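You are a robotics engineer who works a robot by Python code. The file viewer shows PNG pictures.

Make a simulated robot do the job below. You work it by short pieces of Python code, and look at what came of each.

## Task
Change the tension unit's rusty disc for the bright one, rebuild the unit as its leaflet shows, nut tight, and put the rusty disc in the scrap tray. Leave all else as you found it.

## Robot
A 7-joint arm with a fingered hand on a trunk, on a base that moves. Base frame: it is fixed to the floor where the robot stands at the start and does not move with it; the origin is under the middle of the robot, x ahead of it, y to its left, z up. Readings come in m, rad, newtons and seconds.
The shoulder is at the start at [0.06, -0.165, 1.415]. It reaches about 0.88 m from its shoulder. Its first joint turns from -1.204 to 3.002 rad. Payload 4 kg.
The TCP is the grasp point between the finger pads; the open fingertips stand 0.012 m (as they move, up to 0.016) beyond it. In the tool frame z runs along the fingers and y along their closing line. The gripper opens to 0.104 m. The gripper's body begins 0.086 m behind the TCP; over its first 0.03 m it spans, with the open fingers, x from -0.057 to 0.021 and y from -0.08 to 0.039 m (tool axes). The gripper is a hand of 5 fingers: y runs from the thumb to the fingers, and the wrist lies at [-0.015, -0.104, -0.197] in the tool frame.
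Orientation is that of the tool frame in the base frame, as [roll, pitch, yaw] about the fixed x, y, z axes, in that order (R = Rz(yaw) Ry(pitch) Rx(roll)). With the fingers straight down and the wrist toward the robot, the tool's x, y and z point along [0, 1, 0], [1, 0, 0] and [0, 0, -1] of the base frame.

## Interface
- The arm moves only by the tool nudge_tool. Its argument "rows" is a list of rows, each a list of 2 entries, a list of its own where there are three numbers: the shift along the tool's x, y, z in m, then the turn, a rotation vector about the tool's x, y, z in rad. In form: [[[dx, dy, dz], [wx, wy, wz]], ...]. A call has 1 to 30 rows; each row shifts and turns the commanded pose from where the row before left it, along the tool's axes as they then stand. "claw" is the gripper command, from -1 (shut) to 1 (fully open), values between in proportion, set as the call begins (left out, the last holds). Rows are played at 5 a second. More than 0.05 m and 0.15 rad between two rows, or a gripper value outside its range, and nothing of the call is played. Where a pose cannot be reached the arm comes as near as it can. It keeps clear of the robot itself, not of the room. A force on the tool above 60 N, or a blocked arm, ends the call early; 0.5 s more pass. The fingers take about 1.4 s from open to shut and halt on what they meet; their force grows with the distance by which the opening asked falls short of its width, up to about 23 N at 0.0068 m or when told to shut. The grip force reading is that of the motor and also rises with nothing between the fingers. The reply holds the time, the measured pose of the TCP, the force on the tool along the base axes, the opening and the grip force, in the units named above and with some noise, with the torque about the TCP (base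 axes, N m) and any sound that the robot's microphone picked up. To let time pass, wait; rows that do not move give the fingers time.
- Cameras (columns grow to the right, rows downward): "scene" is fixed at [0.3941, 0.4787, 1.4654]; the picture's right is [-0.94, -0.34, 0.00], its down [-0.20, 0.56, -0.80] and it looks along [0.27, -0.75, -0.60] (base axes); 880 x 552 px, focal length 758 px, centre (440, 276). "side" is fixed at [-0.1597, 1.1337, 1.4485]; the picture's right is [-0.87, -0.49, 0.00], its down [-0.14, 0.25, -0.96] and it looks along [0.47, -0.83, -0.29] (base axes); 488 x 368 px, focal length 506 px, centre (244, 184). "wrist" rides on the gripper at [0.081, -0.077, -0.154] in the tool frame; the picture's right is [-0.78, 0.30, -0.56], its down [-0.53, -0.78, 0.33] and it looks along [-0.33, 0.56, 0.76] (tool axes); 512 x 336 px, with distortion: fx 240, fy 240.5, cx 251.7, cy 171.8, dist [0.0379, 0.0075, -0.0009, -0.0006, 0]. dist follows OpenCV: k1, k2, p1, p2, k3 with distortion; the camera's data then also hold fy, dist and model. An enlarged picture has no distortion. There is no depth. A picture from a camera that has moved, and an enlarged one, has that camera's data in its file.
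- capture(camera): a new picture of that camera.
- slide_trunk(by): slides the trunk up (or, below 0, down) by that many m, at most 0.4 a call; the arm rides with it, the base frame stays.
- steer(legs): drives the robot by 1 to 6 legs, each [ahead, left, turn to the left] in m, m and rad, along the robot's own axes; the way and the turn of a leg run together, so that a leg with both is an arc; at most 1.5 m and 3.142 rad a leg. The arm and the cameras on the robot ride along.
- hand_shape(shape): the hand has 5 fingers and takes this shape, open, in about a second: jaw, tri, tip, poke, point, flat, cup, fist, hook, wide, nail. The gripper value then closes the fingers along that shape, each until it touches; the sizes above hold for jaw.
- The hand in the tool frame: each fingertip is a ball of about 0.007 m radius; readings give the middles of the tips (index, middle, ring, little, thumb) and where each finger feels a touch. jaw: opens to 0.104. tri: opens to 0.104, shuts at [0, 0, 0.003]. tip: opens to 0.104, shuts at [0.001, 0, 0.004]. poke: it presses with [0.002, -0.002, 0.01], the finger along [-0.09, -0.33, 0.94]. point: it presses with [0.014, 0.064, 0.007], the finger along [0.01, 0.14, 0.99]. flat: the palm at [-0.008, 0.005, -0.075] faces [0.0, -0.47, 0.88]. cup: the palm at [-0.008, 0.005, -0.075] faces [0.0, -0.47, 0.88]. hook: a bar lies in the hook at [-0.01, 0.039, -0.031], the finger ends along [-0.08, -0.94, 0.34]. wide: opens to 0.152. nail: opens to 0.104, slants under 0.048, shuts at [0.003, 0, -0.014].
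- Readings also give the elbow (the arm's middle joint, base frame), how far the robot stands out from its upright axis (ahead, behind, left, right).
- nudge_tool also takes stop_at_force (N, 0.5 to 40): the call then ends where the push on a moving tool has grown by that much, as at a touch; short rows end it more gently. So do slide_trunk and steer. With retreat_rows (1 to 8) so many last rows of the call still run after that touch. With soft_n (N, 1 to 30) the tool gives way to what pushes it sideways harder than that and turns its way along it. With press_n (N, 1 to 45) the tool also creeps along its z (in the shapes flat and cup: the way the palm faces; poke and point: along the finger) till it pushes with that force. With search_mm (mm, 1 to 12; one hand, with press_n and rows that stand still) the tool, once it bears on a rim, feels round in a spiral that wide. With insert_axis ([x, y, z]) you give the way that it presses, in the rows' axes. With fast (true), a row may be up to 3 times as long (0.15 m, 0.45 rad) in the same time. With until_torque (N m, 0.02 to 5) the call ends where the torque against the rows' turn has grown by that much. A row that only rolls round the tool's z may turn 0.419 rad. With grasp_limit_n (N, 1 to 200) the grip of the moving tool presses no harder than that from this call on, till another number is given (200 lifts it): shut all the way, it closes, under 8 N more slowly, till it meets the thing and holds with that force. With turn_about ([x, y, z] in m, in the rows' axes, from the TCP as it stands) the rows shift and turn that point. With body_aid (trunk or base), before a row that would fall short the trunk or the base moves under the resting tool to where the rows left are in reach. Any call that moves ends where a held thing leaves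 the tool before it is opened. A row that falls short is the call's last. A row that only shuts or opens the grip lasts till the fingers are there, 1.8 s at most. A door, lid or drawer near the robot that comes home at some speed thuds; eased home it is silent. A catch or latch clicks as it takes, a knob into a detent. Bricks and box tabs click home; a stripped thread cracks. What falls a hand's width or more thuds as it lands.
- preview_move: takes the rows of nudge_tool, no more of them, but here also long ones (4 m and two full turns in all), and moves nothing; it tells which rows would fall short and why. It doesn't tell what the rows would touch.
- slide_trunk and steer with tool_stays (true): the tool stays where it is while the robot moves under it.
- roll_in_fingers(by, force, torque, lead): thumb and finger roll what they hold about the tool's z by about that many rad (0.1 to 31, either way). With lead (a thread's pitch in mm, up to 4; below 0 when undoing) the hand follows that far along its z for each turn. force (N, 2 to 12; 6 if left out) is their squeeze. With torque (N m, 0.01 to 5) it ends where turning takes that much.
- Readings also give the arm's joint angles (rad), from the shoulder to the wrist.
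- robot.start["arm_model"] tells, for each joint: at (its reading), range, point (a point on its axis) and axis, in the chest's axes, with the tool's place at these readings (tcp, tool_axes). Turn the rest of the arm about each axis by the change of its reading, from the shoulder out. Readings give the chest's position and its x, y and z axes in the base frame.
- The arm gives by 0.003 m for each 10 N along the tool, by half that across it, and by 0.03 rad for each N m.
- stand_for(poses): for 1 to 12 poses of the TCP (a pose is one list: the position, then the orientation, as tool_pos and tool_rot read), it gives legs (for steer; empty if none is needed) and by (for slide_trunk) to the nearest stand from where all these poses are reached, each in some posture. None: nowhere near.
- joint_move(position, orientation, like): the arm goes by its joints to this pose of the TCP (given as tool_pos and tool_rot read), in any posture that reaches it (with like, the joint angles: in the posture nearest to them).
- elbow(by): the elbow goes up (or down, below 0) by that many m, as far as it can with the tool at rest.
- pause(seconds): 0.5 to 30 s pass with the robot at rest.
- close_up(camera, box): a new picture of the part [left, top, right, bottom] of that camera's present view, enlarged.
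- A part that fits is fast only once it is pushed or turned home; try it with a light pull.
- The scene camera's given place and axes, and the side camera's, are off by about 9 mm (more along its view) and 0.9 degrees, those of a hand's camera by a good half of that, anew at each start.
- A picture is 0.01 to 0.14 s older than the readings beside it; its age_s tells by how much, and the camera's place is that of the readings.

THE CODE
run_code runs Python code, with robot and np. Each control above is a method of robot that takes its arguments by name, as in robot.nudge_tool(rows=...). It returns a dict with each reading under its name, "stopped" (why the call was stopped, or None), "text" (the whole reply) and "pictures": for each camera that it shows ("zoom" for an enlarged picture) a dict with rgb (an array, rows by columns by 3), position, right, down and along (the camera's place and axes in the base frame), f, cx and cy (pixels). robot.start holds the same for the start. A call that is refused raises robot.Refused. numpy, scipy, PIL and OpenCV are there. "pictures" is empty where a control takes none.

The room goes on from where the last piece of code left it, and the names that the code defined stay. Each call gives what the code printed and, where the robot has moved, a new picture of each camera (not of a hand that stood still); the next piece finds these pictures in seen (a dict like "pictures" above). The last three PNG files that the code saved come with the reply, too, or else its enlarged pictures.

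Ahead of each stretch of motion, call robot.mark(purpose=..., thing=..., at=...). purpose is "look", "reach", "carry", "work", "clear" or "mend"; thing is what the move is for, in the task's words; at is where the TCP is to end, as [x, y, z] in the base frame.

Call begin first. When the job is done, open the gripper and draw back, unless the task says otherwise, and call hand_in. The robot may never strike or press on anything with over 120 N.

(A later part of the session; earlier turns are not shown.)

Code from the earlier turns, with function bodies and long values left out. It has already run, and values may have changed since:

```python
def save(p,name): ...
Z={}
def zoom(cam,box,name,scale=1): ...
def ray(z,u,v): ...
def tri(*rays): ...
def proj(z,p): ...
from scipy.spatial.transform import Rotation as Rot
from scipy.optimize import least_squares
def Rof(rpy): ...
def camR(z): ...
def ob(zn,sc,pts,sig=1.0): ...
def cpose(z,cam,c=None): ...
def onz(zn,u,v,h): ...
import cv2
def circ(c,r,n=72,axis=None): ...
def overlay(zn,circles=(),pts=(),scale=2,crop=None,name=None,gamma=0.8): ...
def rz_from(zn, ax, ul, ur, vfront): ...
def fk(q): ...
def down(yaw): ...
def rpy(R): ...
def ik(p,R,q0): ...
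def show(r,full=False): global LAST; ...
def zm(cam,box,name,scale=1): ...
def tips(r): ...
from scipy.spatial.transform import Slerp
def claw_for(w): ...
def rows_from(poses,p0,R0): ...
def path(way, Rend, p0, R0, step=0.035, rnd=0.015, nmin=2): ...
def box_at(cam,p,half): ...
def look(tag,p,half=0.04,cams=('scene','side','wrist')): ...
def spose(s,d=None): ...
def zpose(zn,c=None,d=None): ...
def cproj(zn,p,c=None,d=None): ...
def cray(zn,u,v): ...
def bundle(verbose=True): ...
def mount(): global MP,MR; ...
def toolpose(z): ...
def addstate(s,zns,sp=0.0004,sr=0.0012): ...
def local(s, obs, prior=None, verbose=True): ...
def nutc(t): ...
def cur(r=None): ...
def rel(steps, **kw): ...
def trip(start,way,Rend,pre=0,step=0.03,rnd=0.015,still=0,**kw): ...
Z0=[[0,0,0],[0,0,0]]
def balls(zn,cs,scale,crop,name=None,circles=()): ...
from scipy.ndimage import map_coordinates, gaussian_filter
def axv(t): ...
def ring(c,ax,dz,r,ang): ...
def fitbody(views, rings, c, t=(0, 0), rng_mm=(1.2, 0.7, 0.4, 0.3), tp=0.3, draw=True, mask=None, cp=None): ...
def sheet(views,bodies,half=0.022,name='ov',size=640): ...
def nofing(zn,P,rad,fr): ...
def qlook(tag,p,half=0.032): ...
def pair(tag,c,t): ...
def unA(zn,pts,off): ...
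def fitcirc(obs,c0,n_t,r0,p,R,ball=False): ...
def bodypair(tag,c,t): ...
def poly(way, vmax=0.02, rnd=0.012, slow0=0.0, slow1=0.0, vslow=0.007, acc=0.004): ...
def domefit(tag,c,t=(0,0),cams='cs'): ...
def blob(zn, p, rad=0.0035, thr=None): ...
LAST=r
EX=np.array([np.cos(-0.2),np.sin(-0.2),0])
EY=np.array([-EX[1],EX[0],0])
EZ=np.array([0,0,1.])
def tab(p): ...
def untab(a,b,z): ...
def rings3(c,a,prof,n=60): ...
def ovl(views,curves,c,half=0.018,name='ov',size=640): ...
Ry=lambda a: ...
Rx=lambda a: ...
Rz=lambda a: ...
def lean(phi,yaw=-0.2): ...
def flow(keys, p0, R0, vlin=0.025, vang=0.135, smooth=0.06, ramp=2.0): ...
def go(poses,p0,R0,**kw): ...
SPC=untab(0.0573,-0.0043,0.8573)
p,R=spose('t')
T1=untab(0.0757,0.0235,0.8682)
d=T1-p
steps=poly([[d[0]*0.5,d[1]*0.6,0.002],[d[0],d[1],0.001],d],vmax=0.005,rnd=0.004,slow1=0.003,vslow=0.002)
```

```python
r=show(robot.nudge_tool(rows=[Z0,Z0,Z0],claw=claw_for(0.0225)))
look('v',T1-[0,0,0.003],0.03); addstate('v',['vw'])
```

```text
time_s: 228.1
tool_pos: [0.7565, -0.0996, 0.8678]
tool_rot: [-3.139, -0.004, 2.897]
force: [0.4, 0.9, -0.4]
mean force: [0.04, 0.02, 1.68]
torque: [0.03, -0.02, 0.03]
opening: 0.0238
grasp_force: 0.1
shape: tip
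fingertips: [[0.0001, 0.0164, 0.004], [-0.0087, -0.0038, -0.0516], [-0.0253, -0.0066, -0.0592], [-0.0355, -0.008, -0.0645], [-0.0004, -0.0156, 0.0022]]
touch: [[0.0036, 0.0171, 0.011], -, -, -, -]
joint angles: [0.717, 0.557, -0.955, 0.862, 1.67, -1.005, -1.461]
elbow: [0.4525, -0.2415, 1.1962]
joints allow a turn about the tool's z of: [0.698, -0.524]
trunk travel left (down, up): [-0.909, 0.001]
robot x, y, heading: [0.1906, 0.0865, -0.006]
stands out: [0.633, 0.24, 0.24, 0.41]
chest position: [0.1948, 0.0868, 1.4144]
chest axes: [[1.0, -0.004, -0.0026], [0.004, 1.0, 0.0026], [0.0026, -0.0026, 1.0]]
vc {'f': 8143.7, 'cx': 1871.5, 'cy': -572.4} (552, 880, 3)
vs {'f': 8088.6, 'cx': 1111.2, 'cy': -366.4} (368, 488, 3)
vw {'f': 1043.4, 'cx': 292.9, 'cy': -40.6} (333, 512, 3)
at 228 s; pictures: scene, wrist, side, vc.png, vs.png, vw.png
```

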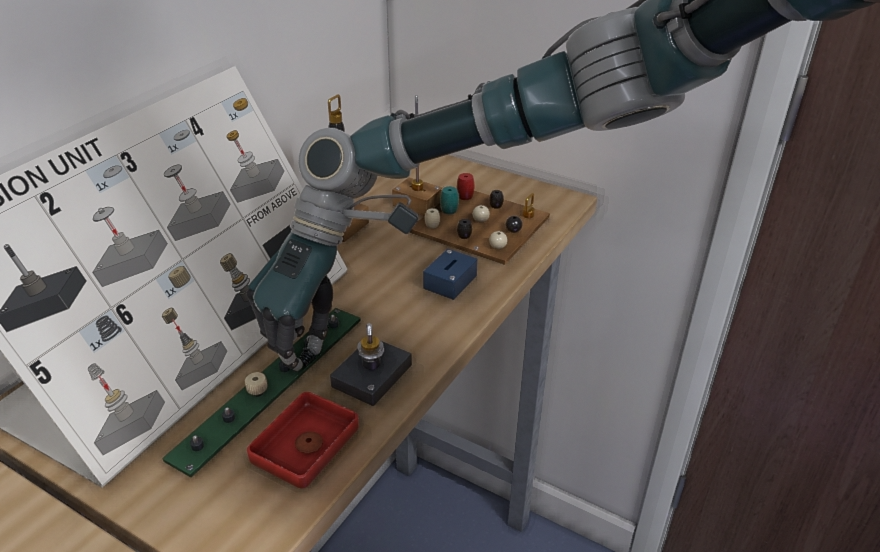

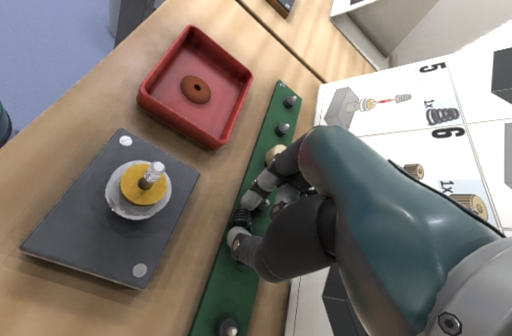

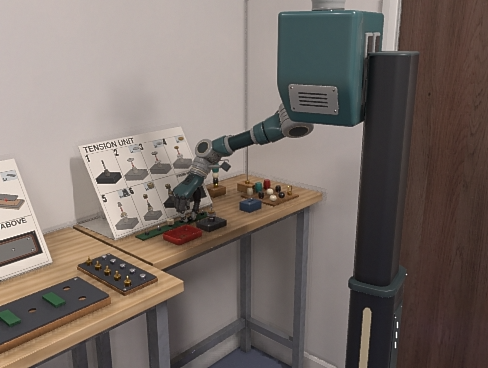

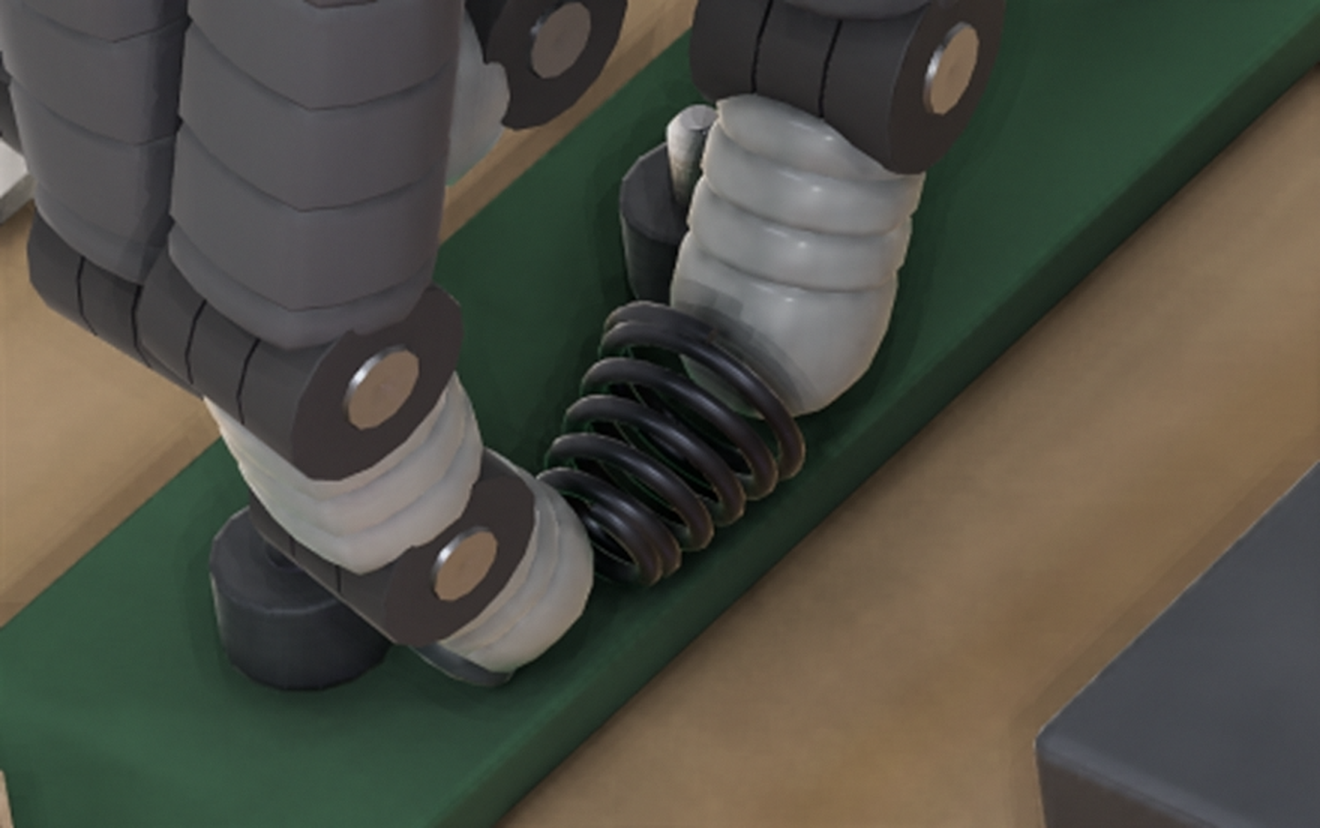

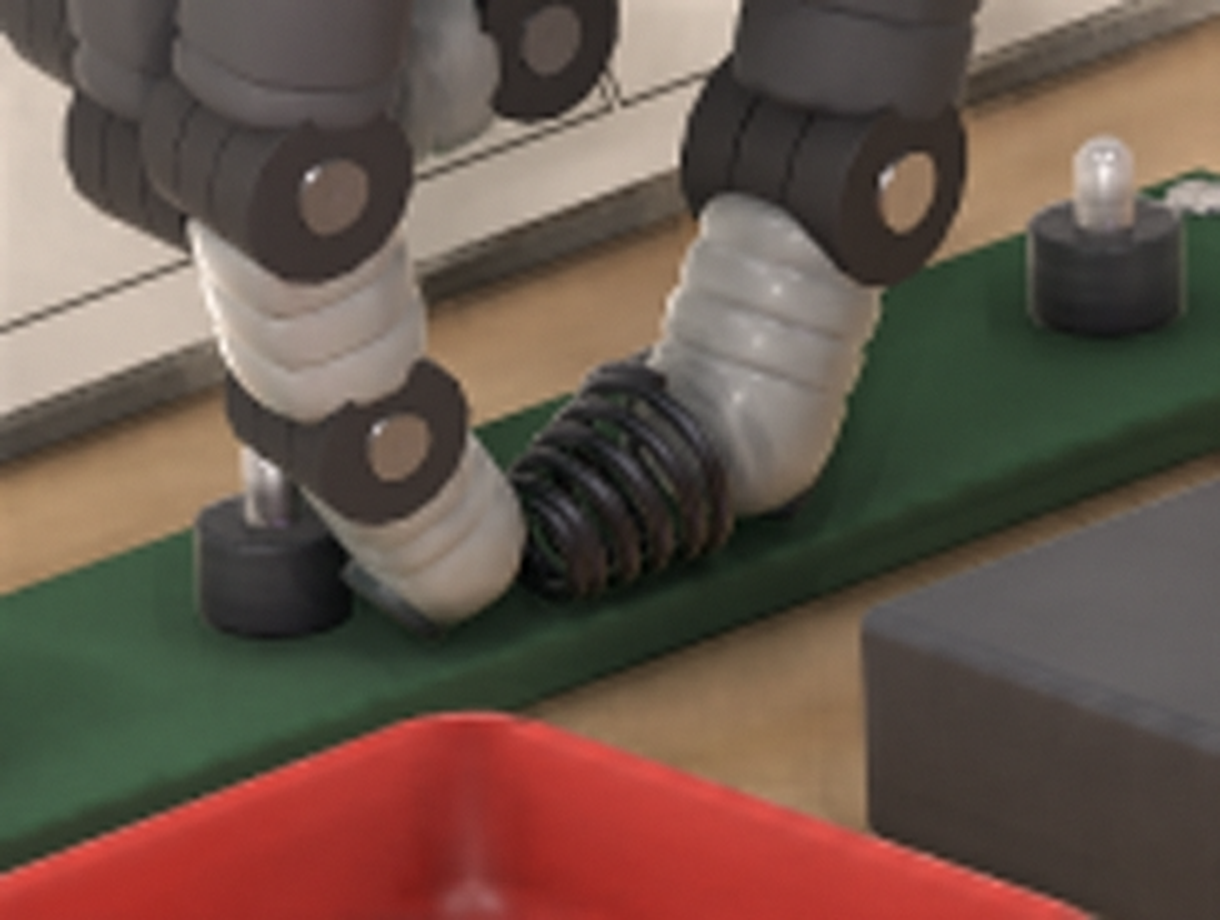

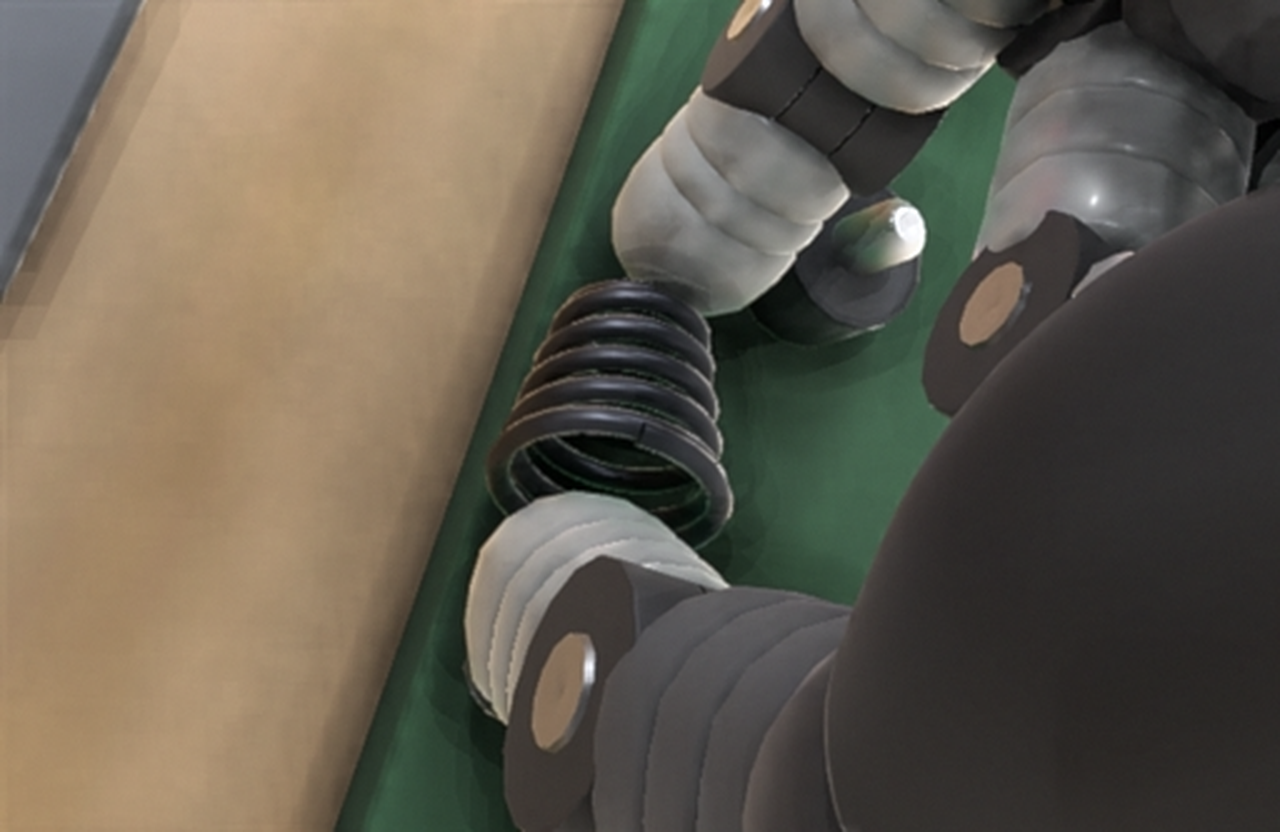

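```python
o=local('v',{'vc':(1.5,{'vht':(952,69),'vhi':(466,564),'vhm':(561,40),'p5':(692,117)}),'vs':(2.5,{'vht':(906,193),'vhi':(400,448),'vhm':(550,41)}),'vw':(2.5,{'vht':(563,692),'vhm':(993,304),'p4':(907,227)})})
p,R=spose('v'); print(tab(p))
print('wide',tab(onz('vw',610/2.5,483/2.5,0.8641)),tab(onz('vc',705/1.5,398/1.5,0.8641)))
def springrings(c,a): return rings3(c,a,[(-0.0070,0.0085),(0.0066,0.0056)])
cw=onz('vw',610/2.5,483/2.5,0.8641); a=np.cos(0.19)*(EY*np.cos(0.03)+EX*np.sin(0.03))-np.sin(0.19)*EZ; c=cw+0.007*a; print(tab(c))
ovl(['vc','vs','vw'],springrings(c,a),c)
CAPS=[((0,-0.021,0.003),(0,-0.031,-0.016),0.009),((0,-0.031,-0.016),(0,-0.036,-0.05),0.011),((0,-0.036,-0.05),(0,-0.042,-0.10),0.022),
((0,0.021,0.004),(0,0.030,-0.009),0.009),((0,0.030,-0.009),(0.002,0.036,-0.03),0.010),((0.002,0.036,-0.03),(0.008,0.025,-0.078),0.011),
((-0.01,0.003,-0.031),(-0.012,0.028,-0.036),0.010),((-0.027,0.002,-0.038),(-0.029,0.027,-0.04),0.010),((-0.04,0.0,-0.048),(-0.045,0.024,-0.05),0.010),
((-0.044,0.02,-0.08),(-0.04,-0.03,-0.125),0.016),((0.005,0.02,-0.085),(0.003,-0.03,-0.125),0.018),((-0.015,-0.04,-0.125),(-0.015,-0.104,-0.197),0.045),((0.081,-0.077,-0.154),(0.088,-0.09,-0.17),0.028)]
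def obst(P):
    q=np.array([tab(x) for x in P]); D={}
    def box(lo,hi): return np.linalg.norm(np.maximum(np.maximum(np.array(lo)-q,q-np.array(hi)),0),axis=1)
    def cyl(a,b,r,z0,z1): return np.hypot(np.maximum(np.hypot(q[:,0]-a,q[:,1]-b)-r,0),np.maximum(np.maximum(z0-q[:,2],q[:,2]-z1),0))
    D['base']=box([-.029,-.039,.8],[.029,.039,.868]); D['stud']=cyl(0,0,.003,.86,.927); D['discs']=cyl(0,0,.0148,.86,.897); D['washer']=cyl(0,0,.0107,.86,.9023)
    D['tray']=box([-.042,.062,.8],[.042,.178,.868]); D['nut']=cyl(.0903,.093,.0115,.85,.8773); D['p4']=cyl(.09,.0464,.006,.85,.870); D['p5']=cyl(.09,.0003,.006,.85,.870)
    D['bluebox']=box([-.035,-.23,.8],[.035,-.16,.882]); D['beads']=cyl(.16,-.225,.02,.85,1.06)
    D['leaflet']=(0.145+(q[:,2]-0.86)*np.tan(0.47)-q[:,0])*np.cos(0.47)
    return D
def clear(poses):
    best={}
    for i,(p,R) in enumerate(poses):
        for k,(u,v,r) in enumerate(CAPS):
            P=p+np.linspace(u,v,7)@R.T
            for n,d in obst(P).items():
                if n not in best or d.min()-r<best[n][0]: best[n]=(round(float(d.min()-r),4),i,k)
    print(best)
PHI=0.77
RG=Rot.from_rotvec(-0.06*EY).as_matrix()@lean(PHI,-0.2-0.03); print('tool y',RG[:,1])
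BALL=np.array([0.0003,-0.0005,0.0036])
gp=cw+0.003*a; G2=gp-RG@BALL; print('pinch point',tab(gp),'TCP',tab(G2))
p0=p.copy(); R0c=Rof(LAST['tool_rot']); sl=Slerp([0,1],Rot.from_matrix([R0c,RG]))
H2=G2+[0,0,0.014]+0.002*EY
poses=flow([(p0+[0,0,0.016],R0c,0.35),(p0+[0,0,0.026],sl(0.15).as_matrix()),(H2+[0,0,0.012],sl(0.85).as_matrix()),(H2,RG,0.8)],p0,R0c)
print(len(poses)); clear(poses); clear([(G2,RG)])
print(robot.preview_move(rows=rows_from(poses+[(G2,RG)],p0,R0c))['text'])
```

```text
hand [ 0.7566 -0.0995  0.8679] off [-0.0001  0.0009  0.0002  0.0001 -0.0004  0.    ] res [-0.1  0.2  0.2 -0.  -0.5 -0.2  5.5  0.1  0.3 -0.2 -0.3  0.1  0.2 -0.3
  0.1  0.  -0.7 -0.   0.9 -0.4]
vhi [ 0.7553 -0.0714  0.876 ] tool [ 0.0081  0.0269 -0.0081]
vhm [ 0.7592 -0.0987  0.9011] tool [-0.0021  0.0014 -0.0332]
vht [ 0.7425 -0.1235  0.8833] tool [ 0.008  -0.0267 -0.0153]
[0.076  0.0245 0.8679]
wide [0.0753 0.0191 0.8641] [0.0749 0.0196 0.8641]
[0.0756 0.026  0.8628]
tool y [ 0.9719 -0.2276  0.0599]
pinch point [0.0754 0.0221 0.8635] TCP [0.0758 0.0244 0.8664]
18
{'base': (0.0159, 17, 1), 'stud': (0.0235, 9, 2), 'discs': (0.0263, 11, 1), 'washer': (0.0289, 11, 1), 'tray': (0.0213, 17, 1), 'nut': (0.0187, 0, 4), 'p4': (-0.0019, 0, 3), 'p5': (0.0001, 0, 0), 'bluebox': (0.1365, 0, 2), 'beads': (0.0978, 0, 11), 'leaflet': (0.0374, 0, 8)}
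{'base': (0.0065, 0, 1), 'stud': (0.0435, 0, 1), 'discs': (0.0317, 0, 1), 'washer': (0.0358, 0, 1), 'tray': (0.0101, 0, 2), 'nut': (0.0223, 0, 5), 'p4': (0.0071, 0, 4), 'p5': (0.0068, 0, 3), 'bluebox': (0.175, 0, 0), 'beads': (0.2249, 0, 3), 'leaflet': (0.0318, 0, 4)}
every row is in reach
fingertips at the last pose, as now bent (base frame): [[0.771, -0.105, 0.865], [0.756, -0.069, 0.909], [0.751, -0.074, 0.926], [0.748, -0.078, 0.937], [0.74, -0.097, 0.864]]
at 228 s; pictures: scene, wrist, side, ov.png
```

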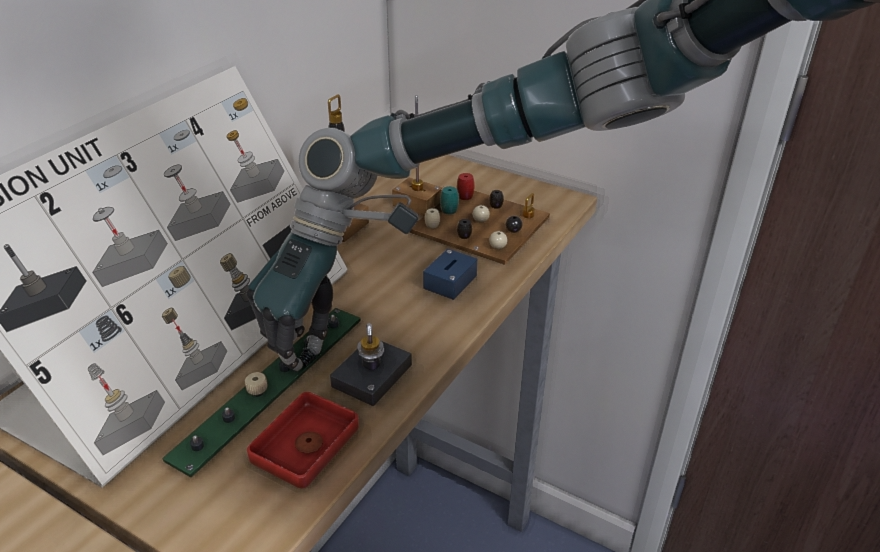

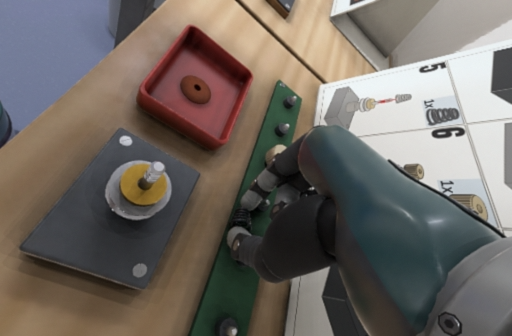

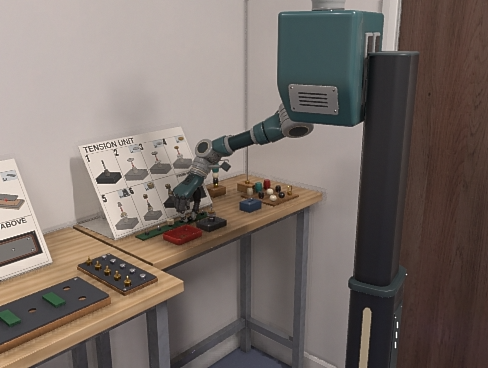

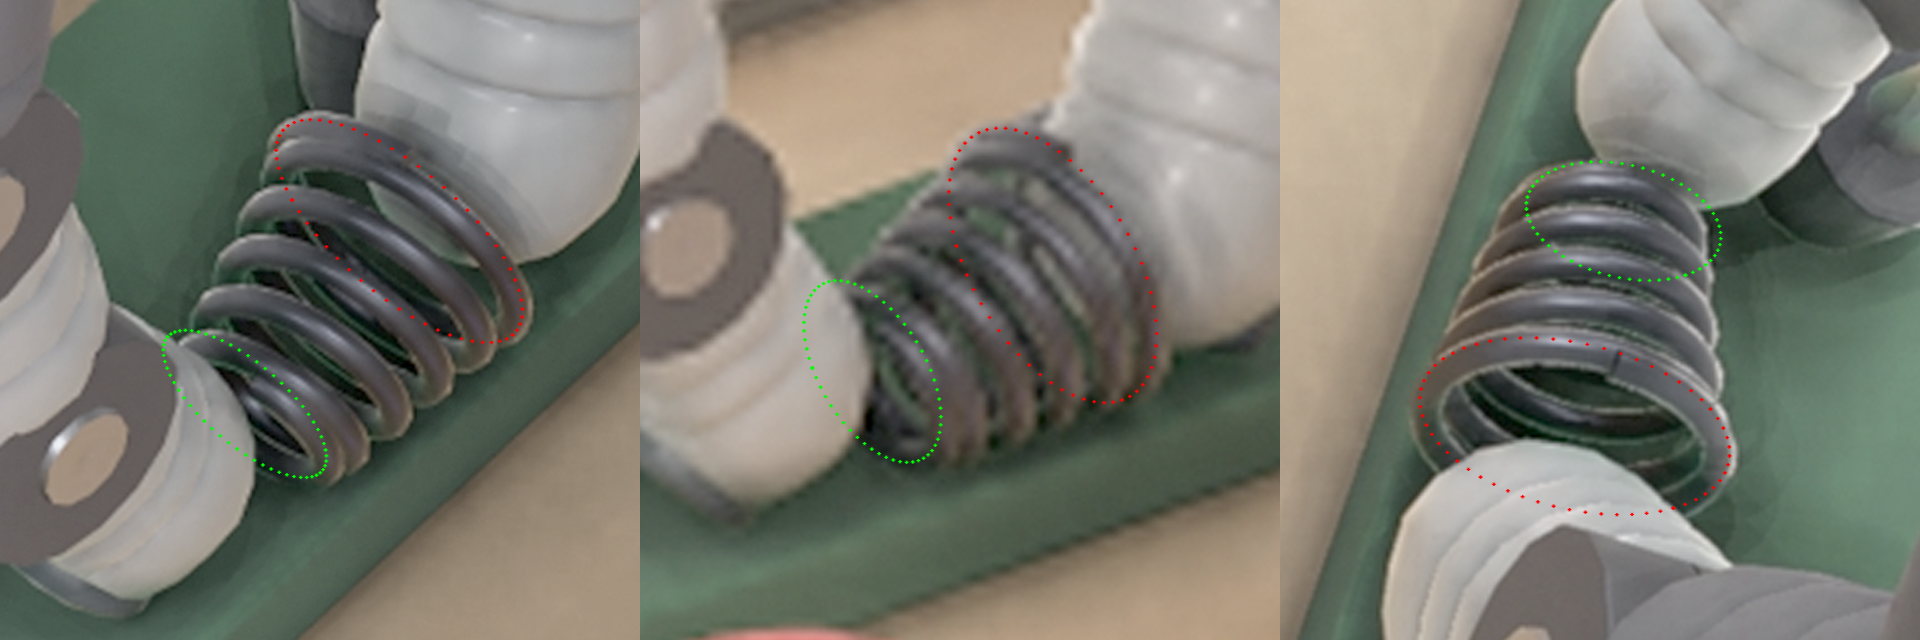

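```python
robot.mark(purpose="mend",thing="fallen spring",at=[float(x) for x in H2])
r=go(poses,p0,R0c,claw=claw_for(0.028))
look('w',c+[0,0,0.008],0.035); addstate('w',['ww'])
```

```text
time_s: 232.3
tool_pos: [0.757, -0.0968, 0.8813]
tool_rot: [3.058, 0.767, 1.287]
force: [0.3, 0.4, -0.4]
torque: [-0.02, -0.02, -0.04]
opening: 0.0278
grasp_force: 0.0
shape: tip
fingertips: [[-0.0002, 0.0224, 0.0042], [-0.0092, -0.0029, -0.0469], [-0.0256, -0.0069, -0.0548], [-0.0361, -0.0083, -0.0621], [0.0004, -0.0223, 0.0032]]
joint angles: [0.541, 0.222, -0.991, 1.093, -0.421, -1.482, 0.881]
elbow: [0.4335, -0.1331, 1.1321]
joints allow a turn about the tool's z of: [0.698, -1.92]
trunk travel left (down, up): [-0.909, 0.001]
robot x, y, heading: [0.1906, 0.0865, -0.006]
stands out: [0.617, 0.24, 0.24, 0.307]
chest position: [0.1954, 0.0882, 1.4148]
chest axes: [[1.0, -0.0041, -0.0024], [0.0041, 1.0, 0.0016], [0.0024, -0.0016, 1.0]]
aim [ 0.7569 -0.0977  0.8804] stopped None
wc {'f': 6930.2, 'cx': 1673.8, 'cy': -425.0} (552, 880, 3)
ws {'f': 8088.6, 'cx': 1121.6, 'cy': -344.0} (368, 488, 3)
ww {'f': 903.1, 'cx': 326.1, 'cy': -3.5} (333, 512, 3)
at 232 s; pictures: scene, wrist, side, wc.png, ws.png, ww.png
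```

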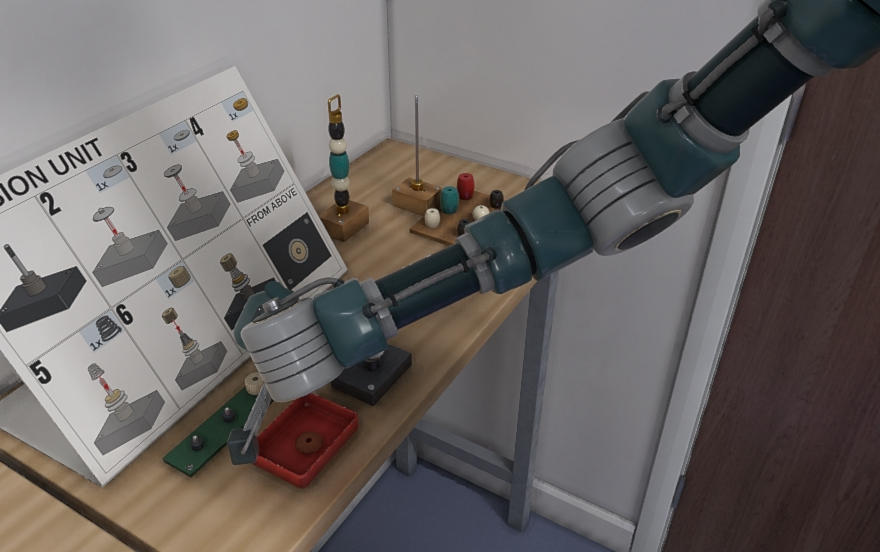

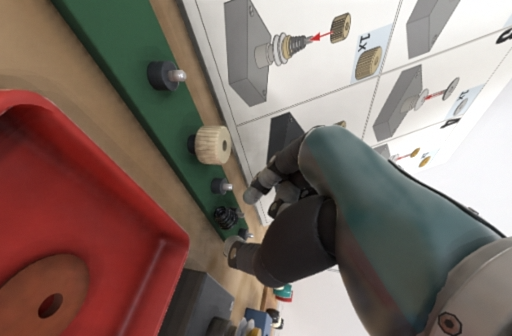

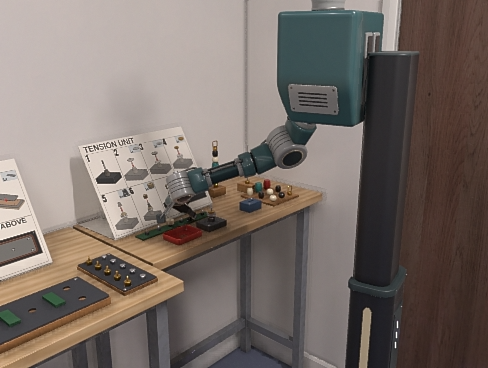

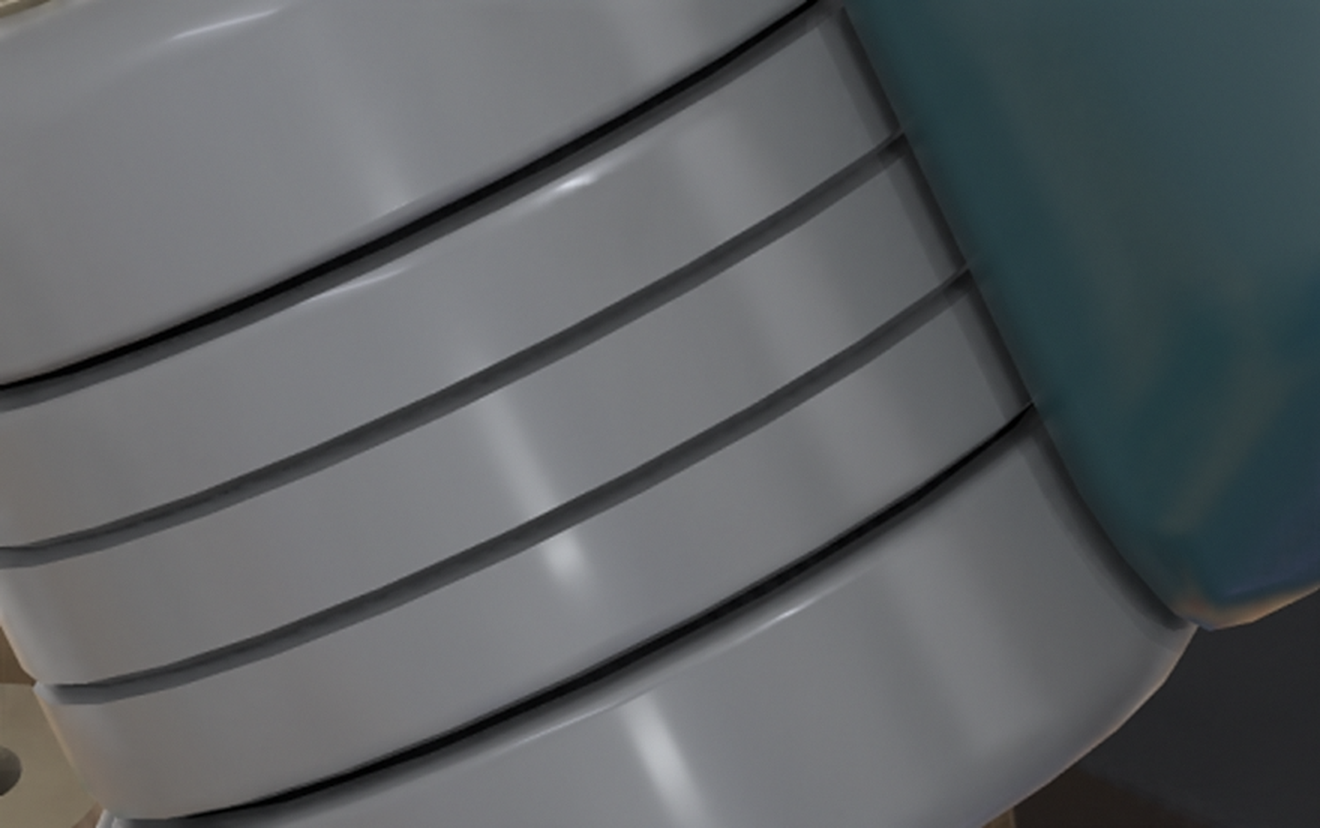

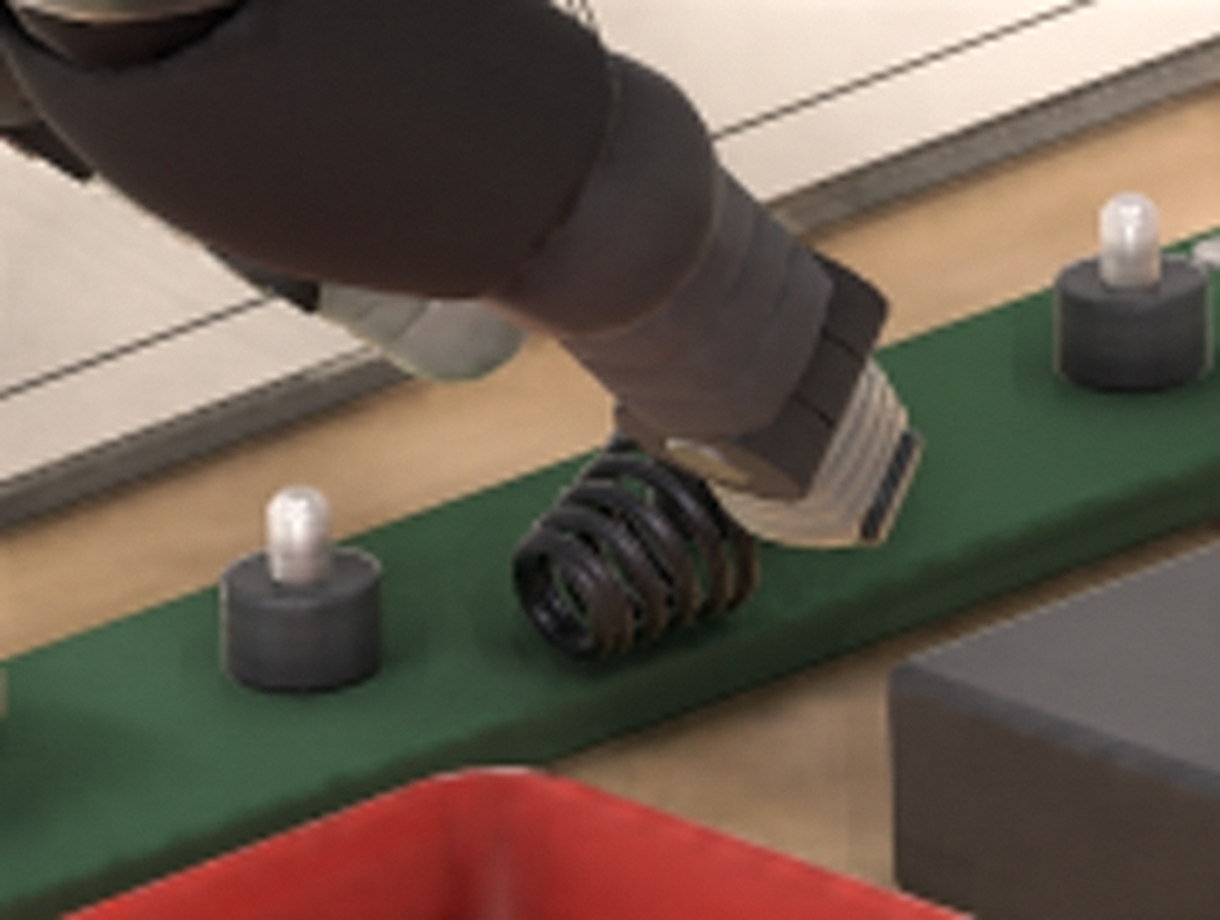

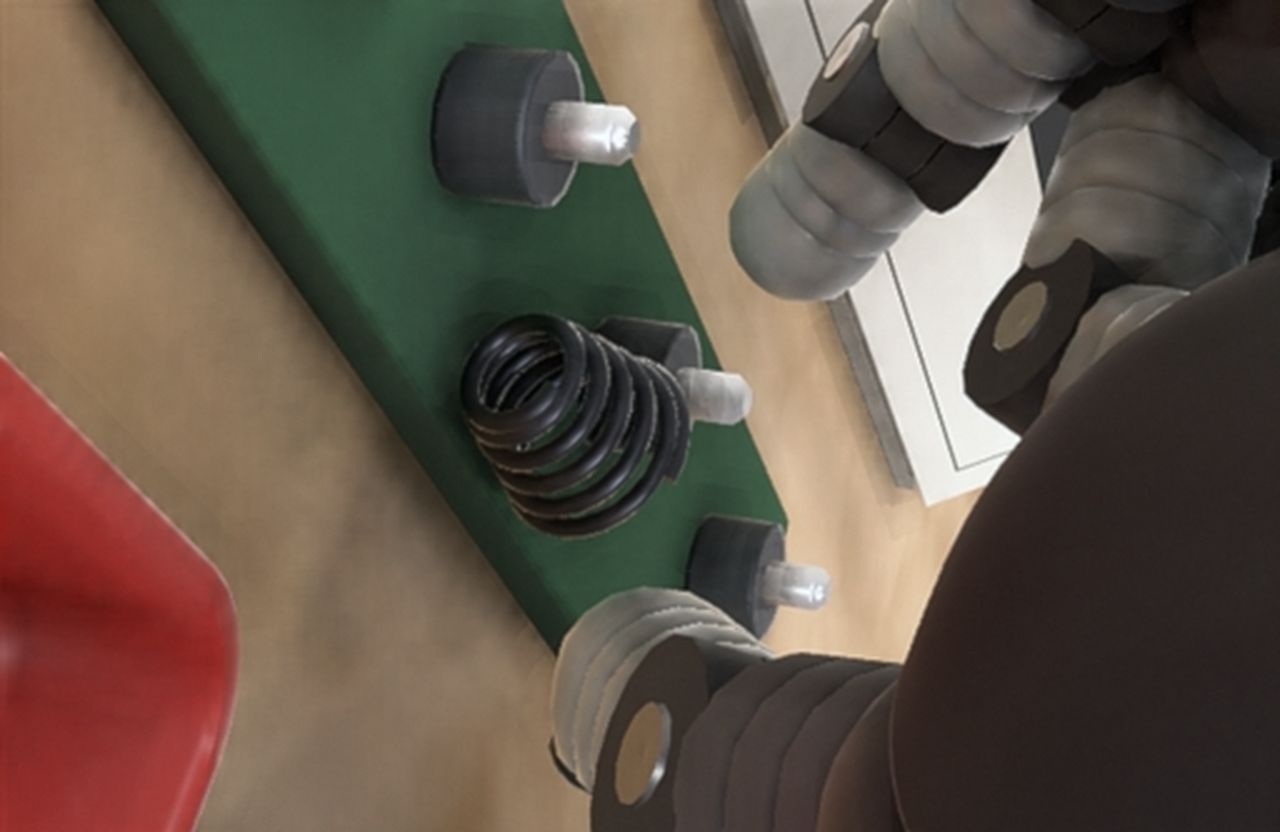

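```python
o=local('w',{'ww':(2.5,{'p4':(634,137),'p5':(746,398),'p6':(823,592),'wht':(643,753)}),'ws':(2.5,{'wht':(700,463),'p4':(297,493),'p6':(1130,200)})})
print(tab(spose('w')[0]))
HP=np.array([0.0078,0.0048,0.0142,0.8,0.0012,0.00082,1.0])  # rho0, rho1, height, t1, h1, wire radius, handedness
def helix(x,hp=None,n=400):
    # x: centre of the wide end's wire ring (3), rotation vector (3); local z runs to the narrow end
    hp=HP if hp is None else hp
    t=np.linspace(0,6,n); h=np.interp(t,[0,hp[3],6-hp[3],6],[0,hp[4],hp[2]-hp[4],hp[2]]); rho=hp[0]+(hp[1]-hp[0])*t/6
    L=np.stack([rho*np.cos(2*np.pi*t),np.sign(hp[6])*rho*np.sin(2*np.pi*t),h],1)
    return x[:3]+L@Rot.from_rotvec(x[3:6]).as_matrix().T
def xfrom(c,a,up):
    a=a/np.linalg.norm(a); e1=up-a*(up@a); e1/=np.linalg.norm(e1); return np.r_[c,Rot.from_matrix(np.stack([e1,np.cross(a,e1),a],1)).as_rotvec()]
def crop(zn,c,half,size):
    o_,_=zpose(zn); hp=Z[zn]['f']*half/np.linalg.norm(c-o_); q=cproj(zn,c); sc=size/(2*hp)
    A=np.array([[sc,0,-(q[0]-hp)*sc+0.5*sc-0.5],[0,sc,-(q[1]-hp)*sc+0.5*sc-0.5]])
    return cv2.warpAffine(np.asarray(Z[zn]['rgb']),A,(size,size),flags=cv2.INTER_LINEAR,borderMode=cv2.BORDER_REPLICATE),(lambda P:(cproj(zn,P)-(q-hp))*sc-0.5)
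from scipy.spatial import cKDTree
def fitspring(views,x0,free_hp=False,half=0.015,size=150,hp0=None,prior=(0.003,0.3)):
    hp0=HP.copy() if hp0 is None else hp0; c=helix(x0,hp0).mean(0); D=[]; gy,gx=np.mgrid[:size,:size]; G=np.stack([gx.ravel(),gy.ravel()],1)
    for zn in views:
        im,pj=crop(zn,c,half,size); f=im.astype(float); r,g,b=f[...,0],f[...,1],f[...,2]; v=f.max(2)
        green=np.clip(((g-np.maximum(r,b))/(g+8)-0.06)/0.12,0,1); tan=np.clip(((r-b)/(r+8)-0.12)/0.15,0,1)*np.clip((v-35)/25,0,1); light=np.clip((v-75)/35,0,1)
        D.append((pj,(1-green)*(1-tan)*(1-light)))
    ppm=size/(2*half); R0_=Rot.from_rotvec(x0[3:])
    def unpack(y):
        x=np.r_[x0[:3]+y[:3]*0.001,(Rot.from_rotvec(y[3:6]*0.1)*R0_).as_rotvec()]; hp=hp0.copy()
        if free_hp: hp[:6]+=y[6:]*[.001,.001,.001,.3,.001,.0003]
        return x,hp
    y=np.zeros(12 if free_hp else 6)
    for bl in (0.0009,0.0005,0.0003):
        sel=[cKDTree(pj(helix(*unpack(y)))).query(G)[0]<0.0026*ppm for pj,M in D]; Mb=[gaussian_filter(M,bl*ppm) for pj,M in D]
        def res(y):
            x,hp=unpack(y); P=helix(x,hp,700); out=[y[:3]*0.001/prior[0],y[3:6]*0.1/prior[1]]
            for (pj,M),s,mb in zip(D,sel,Mb):
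                d=cKDTree(pj(P)).query(G,distance_upper_bound=0.003*ppm)[0].reshape(size,size); m=gaussian_filter(np.clip(hp[5]*ppm-np.minimum(d,99)+0.5,0,1),bl*ppm)
                out.append((m-mb).ravel()[s][::2]*0.5)
            return np.concatenate(out)
        so=least_squares(res,y,diff_step=None,jac=lambda y:np.stack([(res(y+0.05*e)-res(y-0.05*e))/0.1 for e in np.eye(len(y))],1),max_nfev=8,loss='soft_l1',f_scale=0.15); y=so.x
    x,hp=unpack(y); print('cost',round(so.cost,1),'wide centre',tab(x[:3]),'axis(a,b,z)',np.array([EX,EY,EZ])@Rot.from_rotvec(x[3:]).as_matrix()[:,2]); return (x,hp) if free_hp else x
cw=untab(0.0575,-0.0117,0.8583); a=np.cos(0.19)*EY-np.sin(0.19)*EZ
import time
for hd in (1,-1):
    t0=time.time(); hp=HP.copy(); hp[6]=hd
    x,hp=fitspring(['spc','spw','qw'],xfrom(cw,a,EZ),True,hp0=hp); print(hd,hp,time.time()-t0)
    ovl(['spc','spw','qw'],[helix(x,hp,300)],helix(x,hp).mean(0),name='ovh%d'%hd)
    if hd==1: XA,HA=x,hp
    else: XB,HB=x,hp
```

```text
hand [ 0.7563 -0.0968  0.8806] off [-0.001  -0.0002  0.0008 -0.0013 -0.0002 -0.0002] res [-0.  -0.6 -0.1  1.6  1.4 -0.3 -0.5 -0.  -0.  -0.6  0.8 -0.1 -0.2 -0.4]
wht [ 0.7282 -0.0714  0.8846] tool [ 0.0091 -0.0327 -0.0172]
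[0.0751 0.0271 0.8806]
cost 58.6 wide centre [ 0.0579 -0.0124  0.8575] axis(a,b,z) [ 0.0803  0.9668 -0.2424]
1 [0.0079 0.0044 0.0138 0.8802 0.0008 0.0011 1.    ] 29.071227550506592
cost 71.5 wide centre [ 0.058  -0.0131  0.8568] axis(a,b,z) [ 0.1235  0.9519 -0.2803]
-1 [ 0.008   0.0049  0.0143  1.267   0.0033  0.0011 -1.    ] 23.216710329055786
at 232 s; pictures: ovh1.png, ovh-1.png
```

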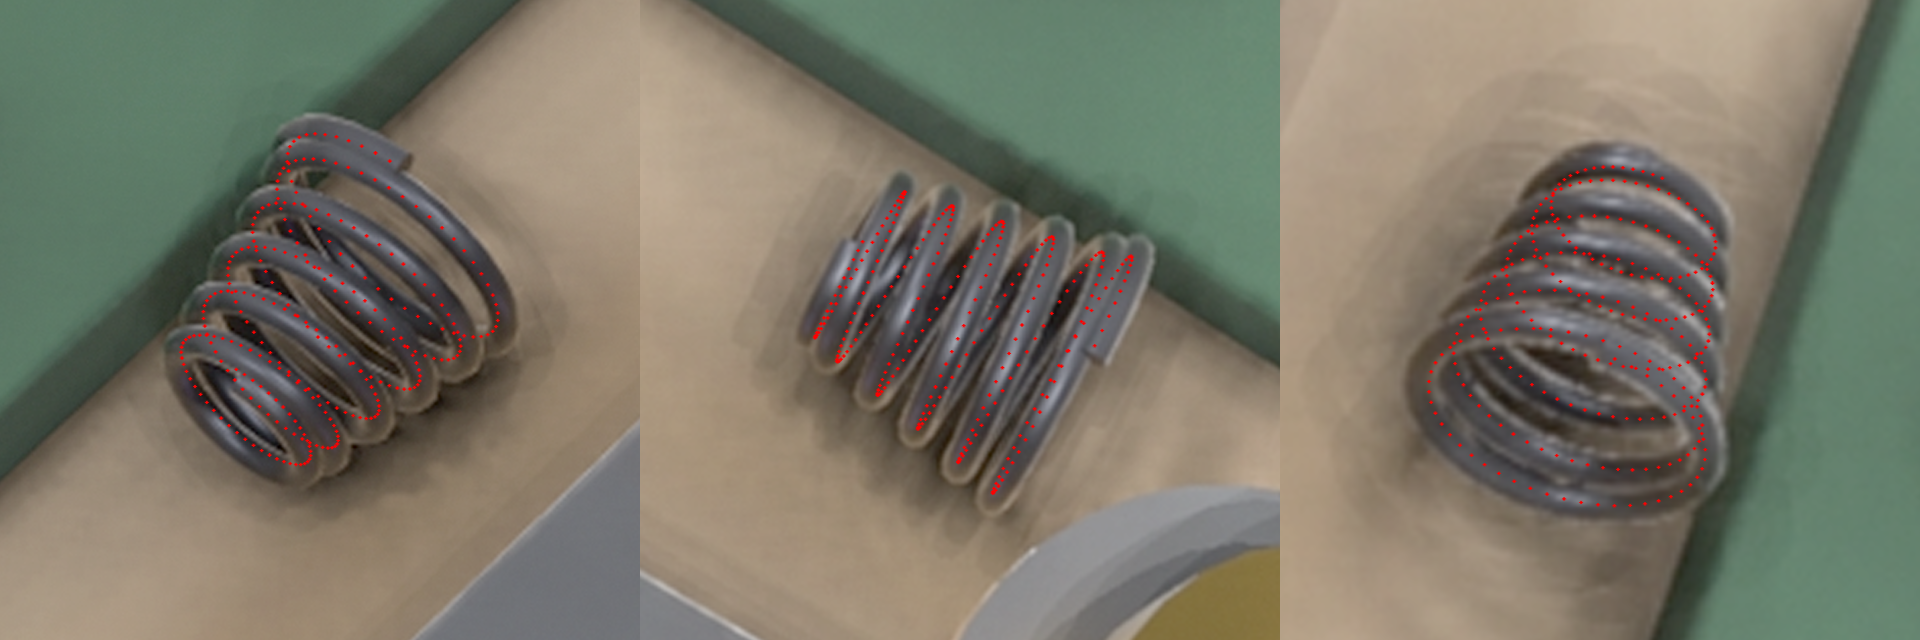

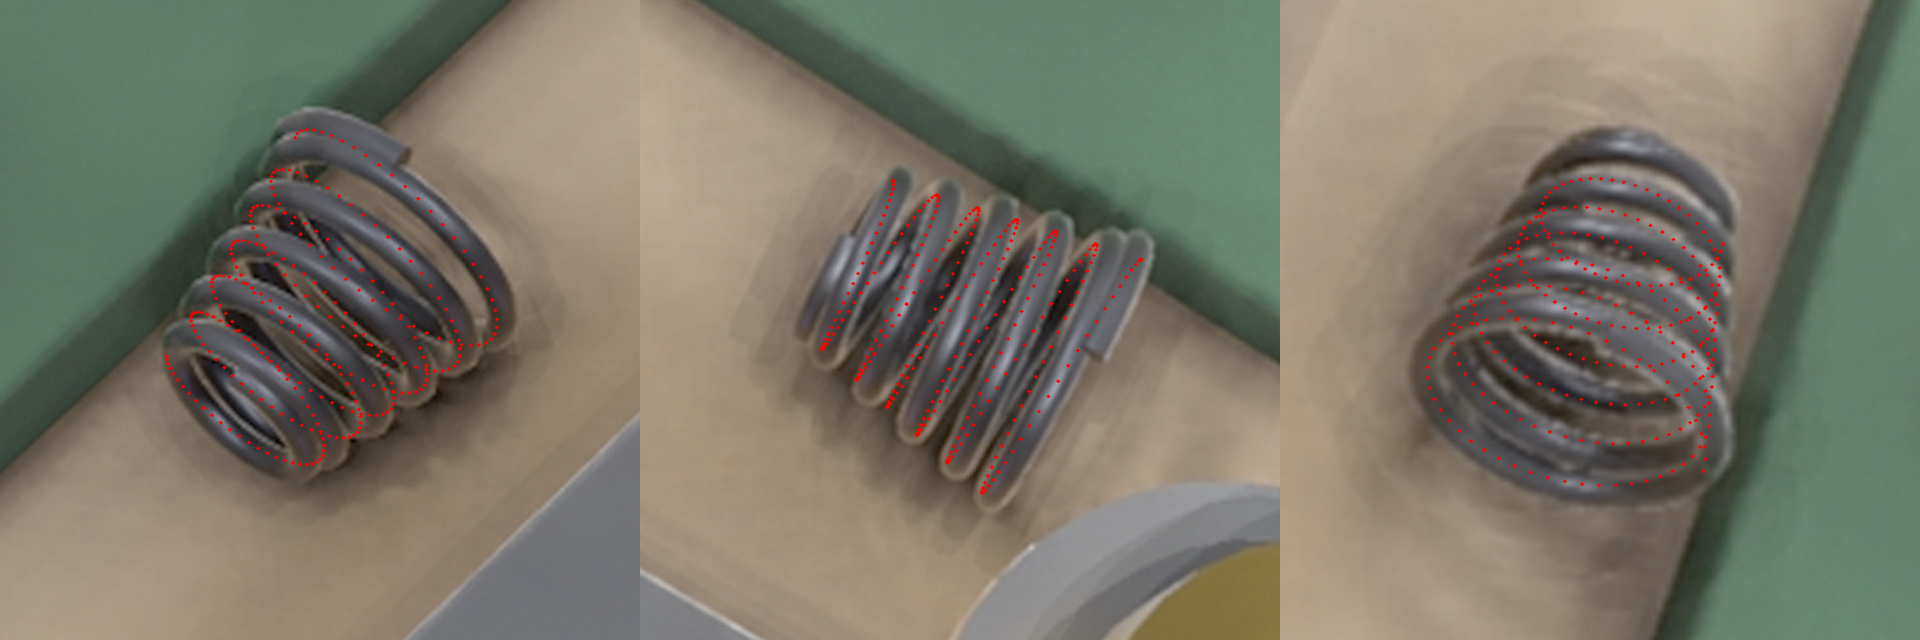

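```python
HP=np.array([0.0080,0.0046,0.0141,0.86,0.0009,0.00095,1.0])
a=np.cos(0.2)*EY-np.sin(0.2)*EZ
XV=fitspring(['vc','vw'],xfrom(untab(0.0751,0.019,0.864),a,EZ))
XS=fitspring(['ws','ww'],XV)
ovl(['vc','ws','ww'],[helix(XS,None,300)],helix(XS).mean(0))
p,R=spose('w'); print('hand',tab(p),'pinch',tab(p+R@BALL),'tool y',np.array([EX,EY,EZ])@R[:,1])
```

```text
cost 84.5 wide centre [0.074  0.0196 0.8658] axis(a,b,z) [-0.0346  0.9843 -0.173 ]
cost 50.4 wide centre [0.0747 0.0189 0.8643] axis(a,b,z) [ 0.0129  0.9668 -0.2554]
hand [0.0751 0.0271 0.8806] pinch [0.0747 0.0249 0.8778] tool y [ 0.9977 -0.0247  0.0629]
at 232 s; pictures: ov.png
```

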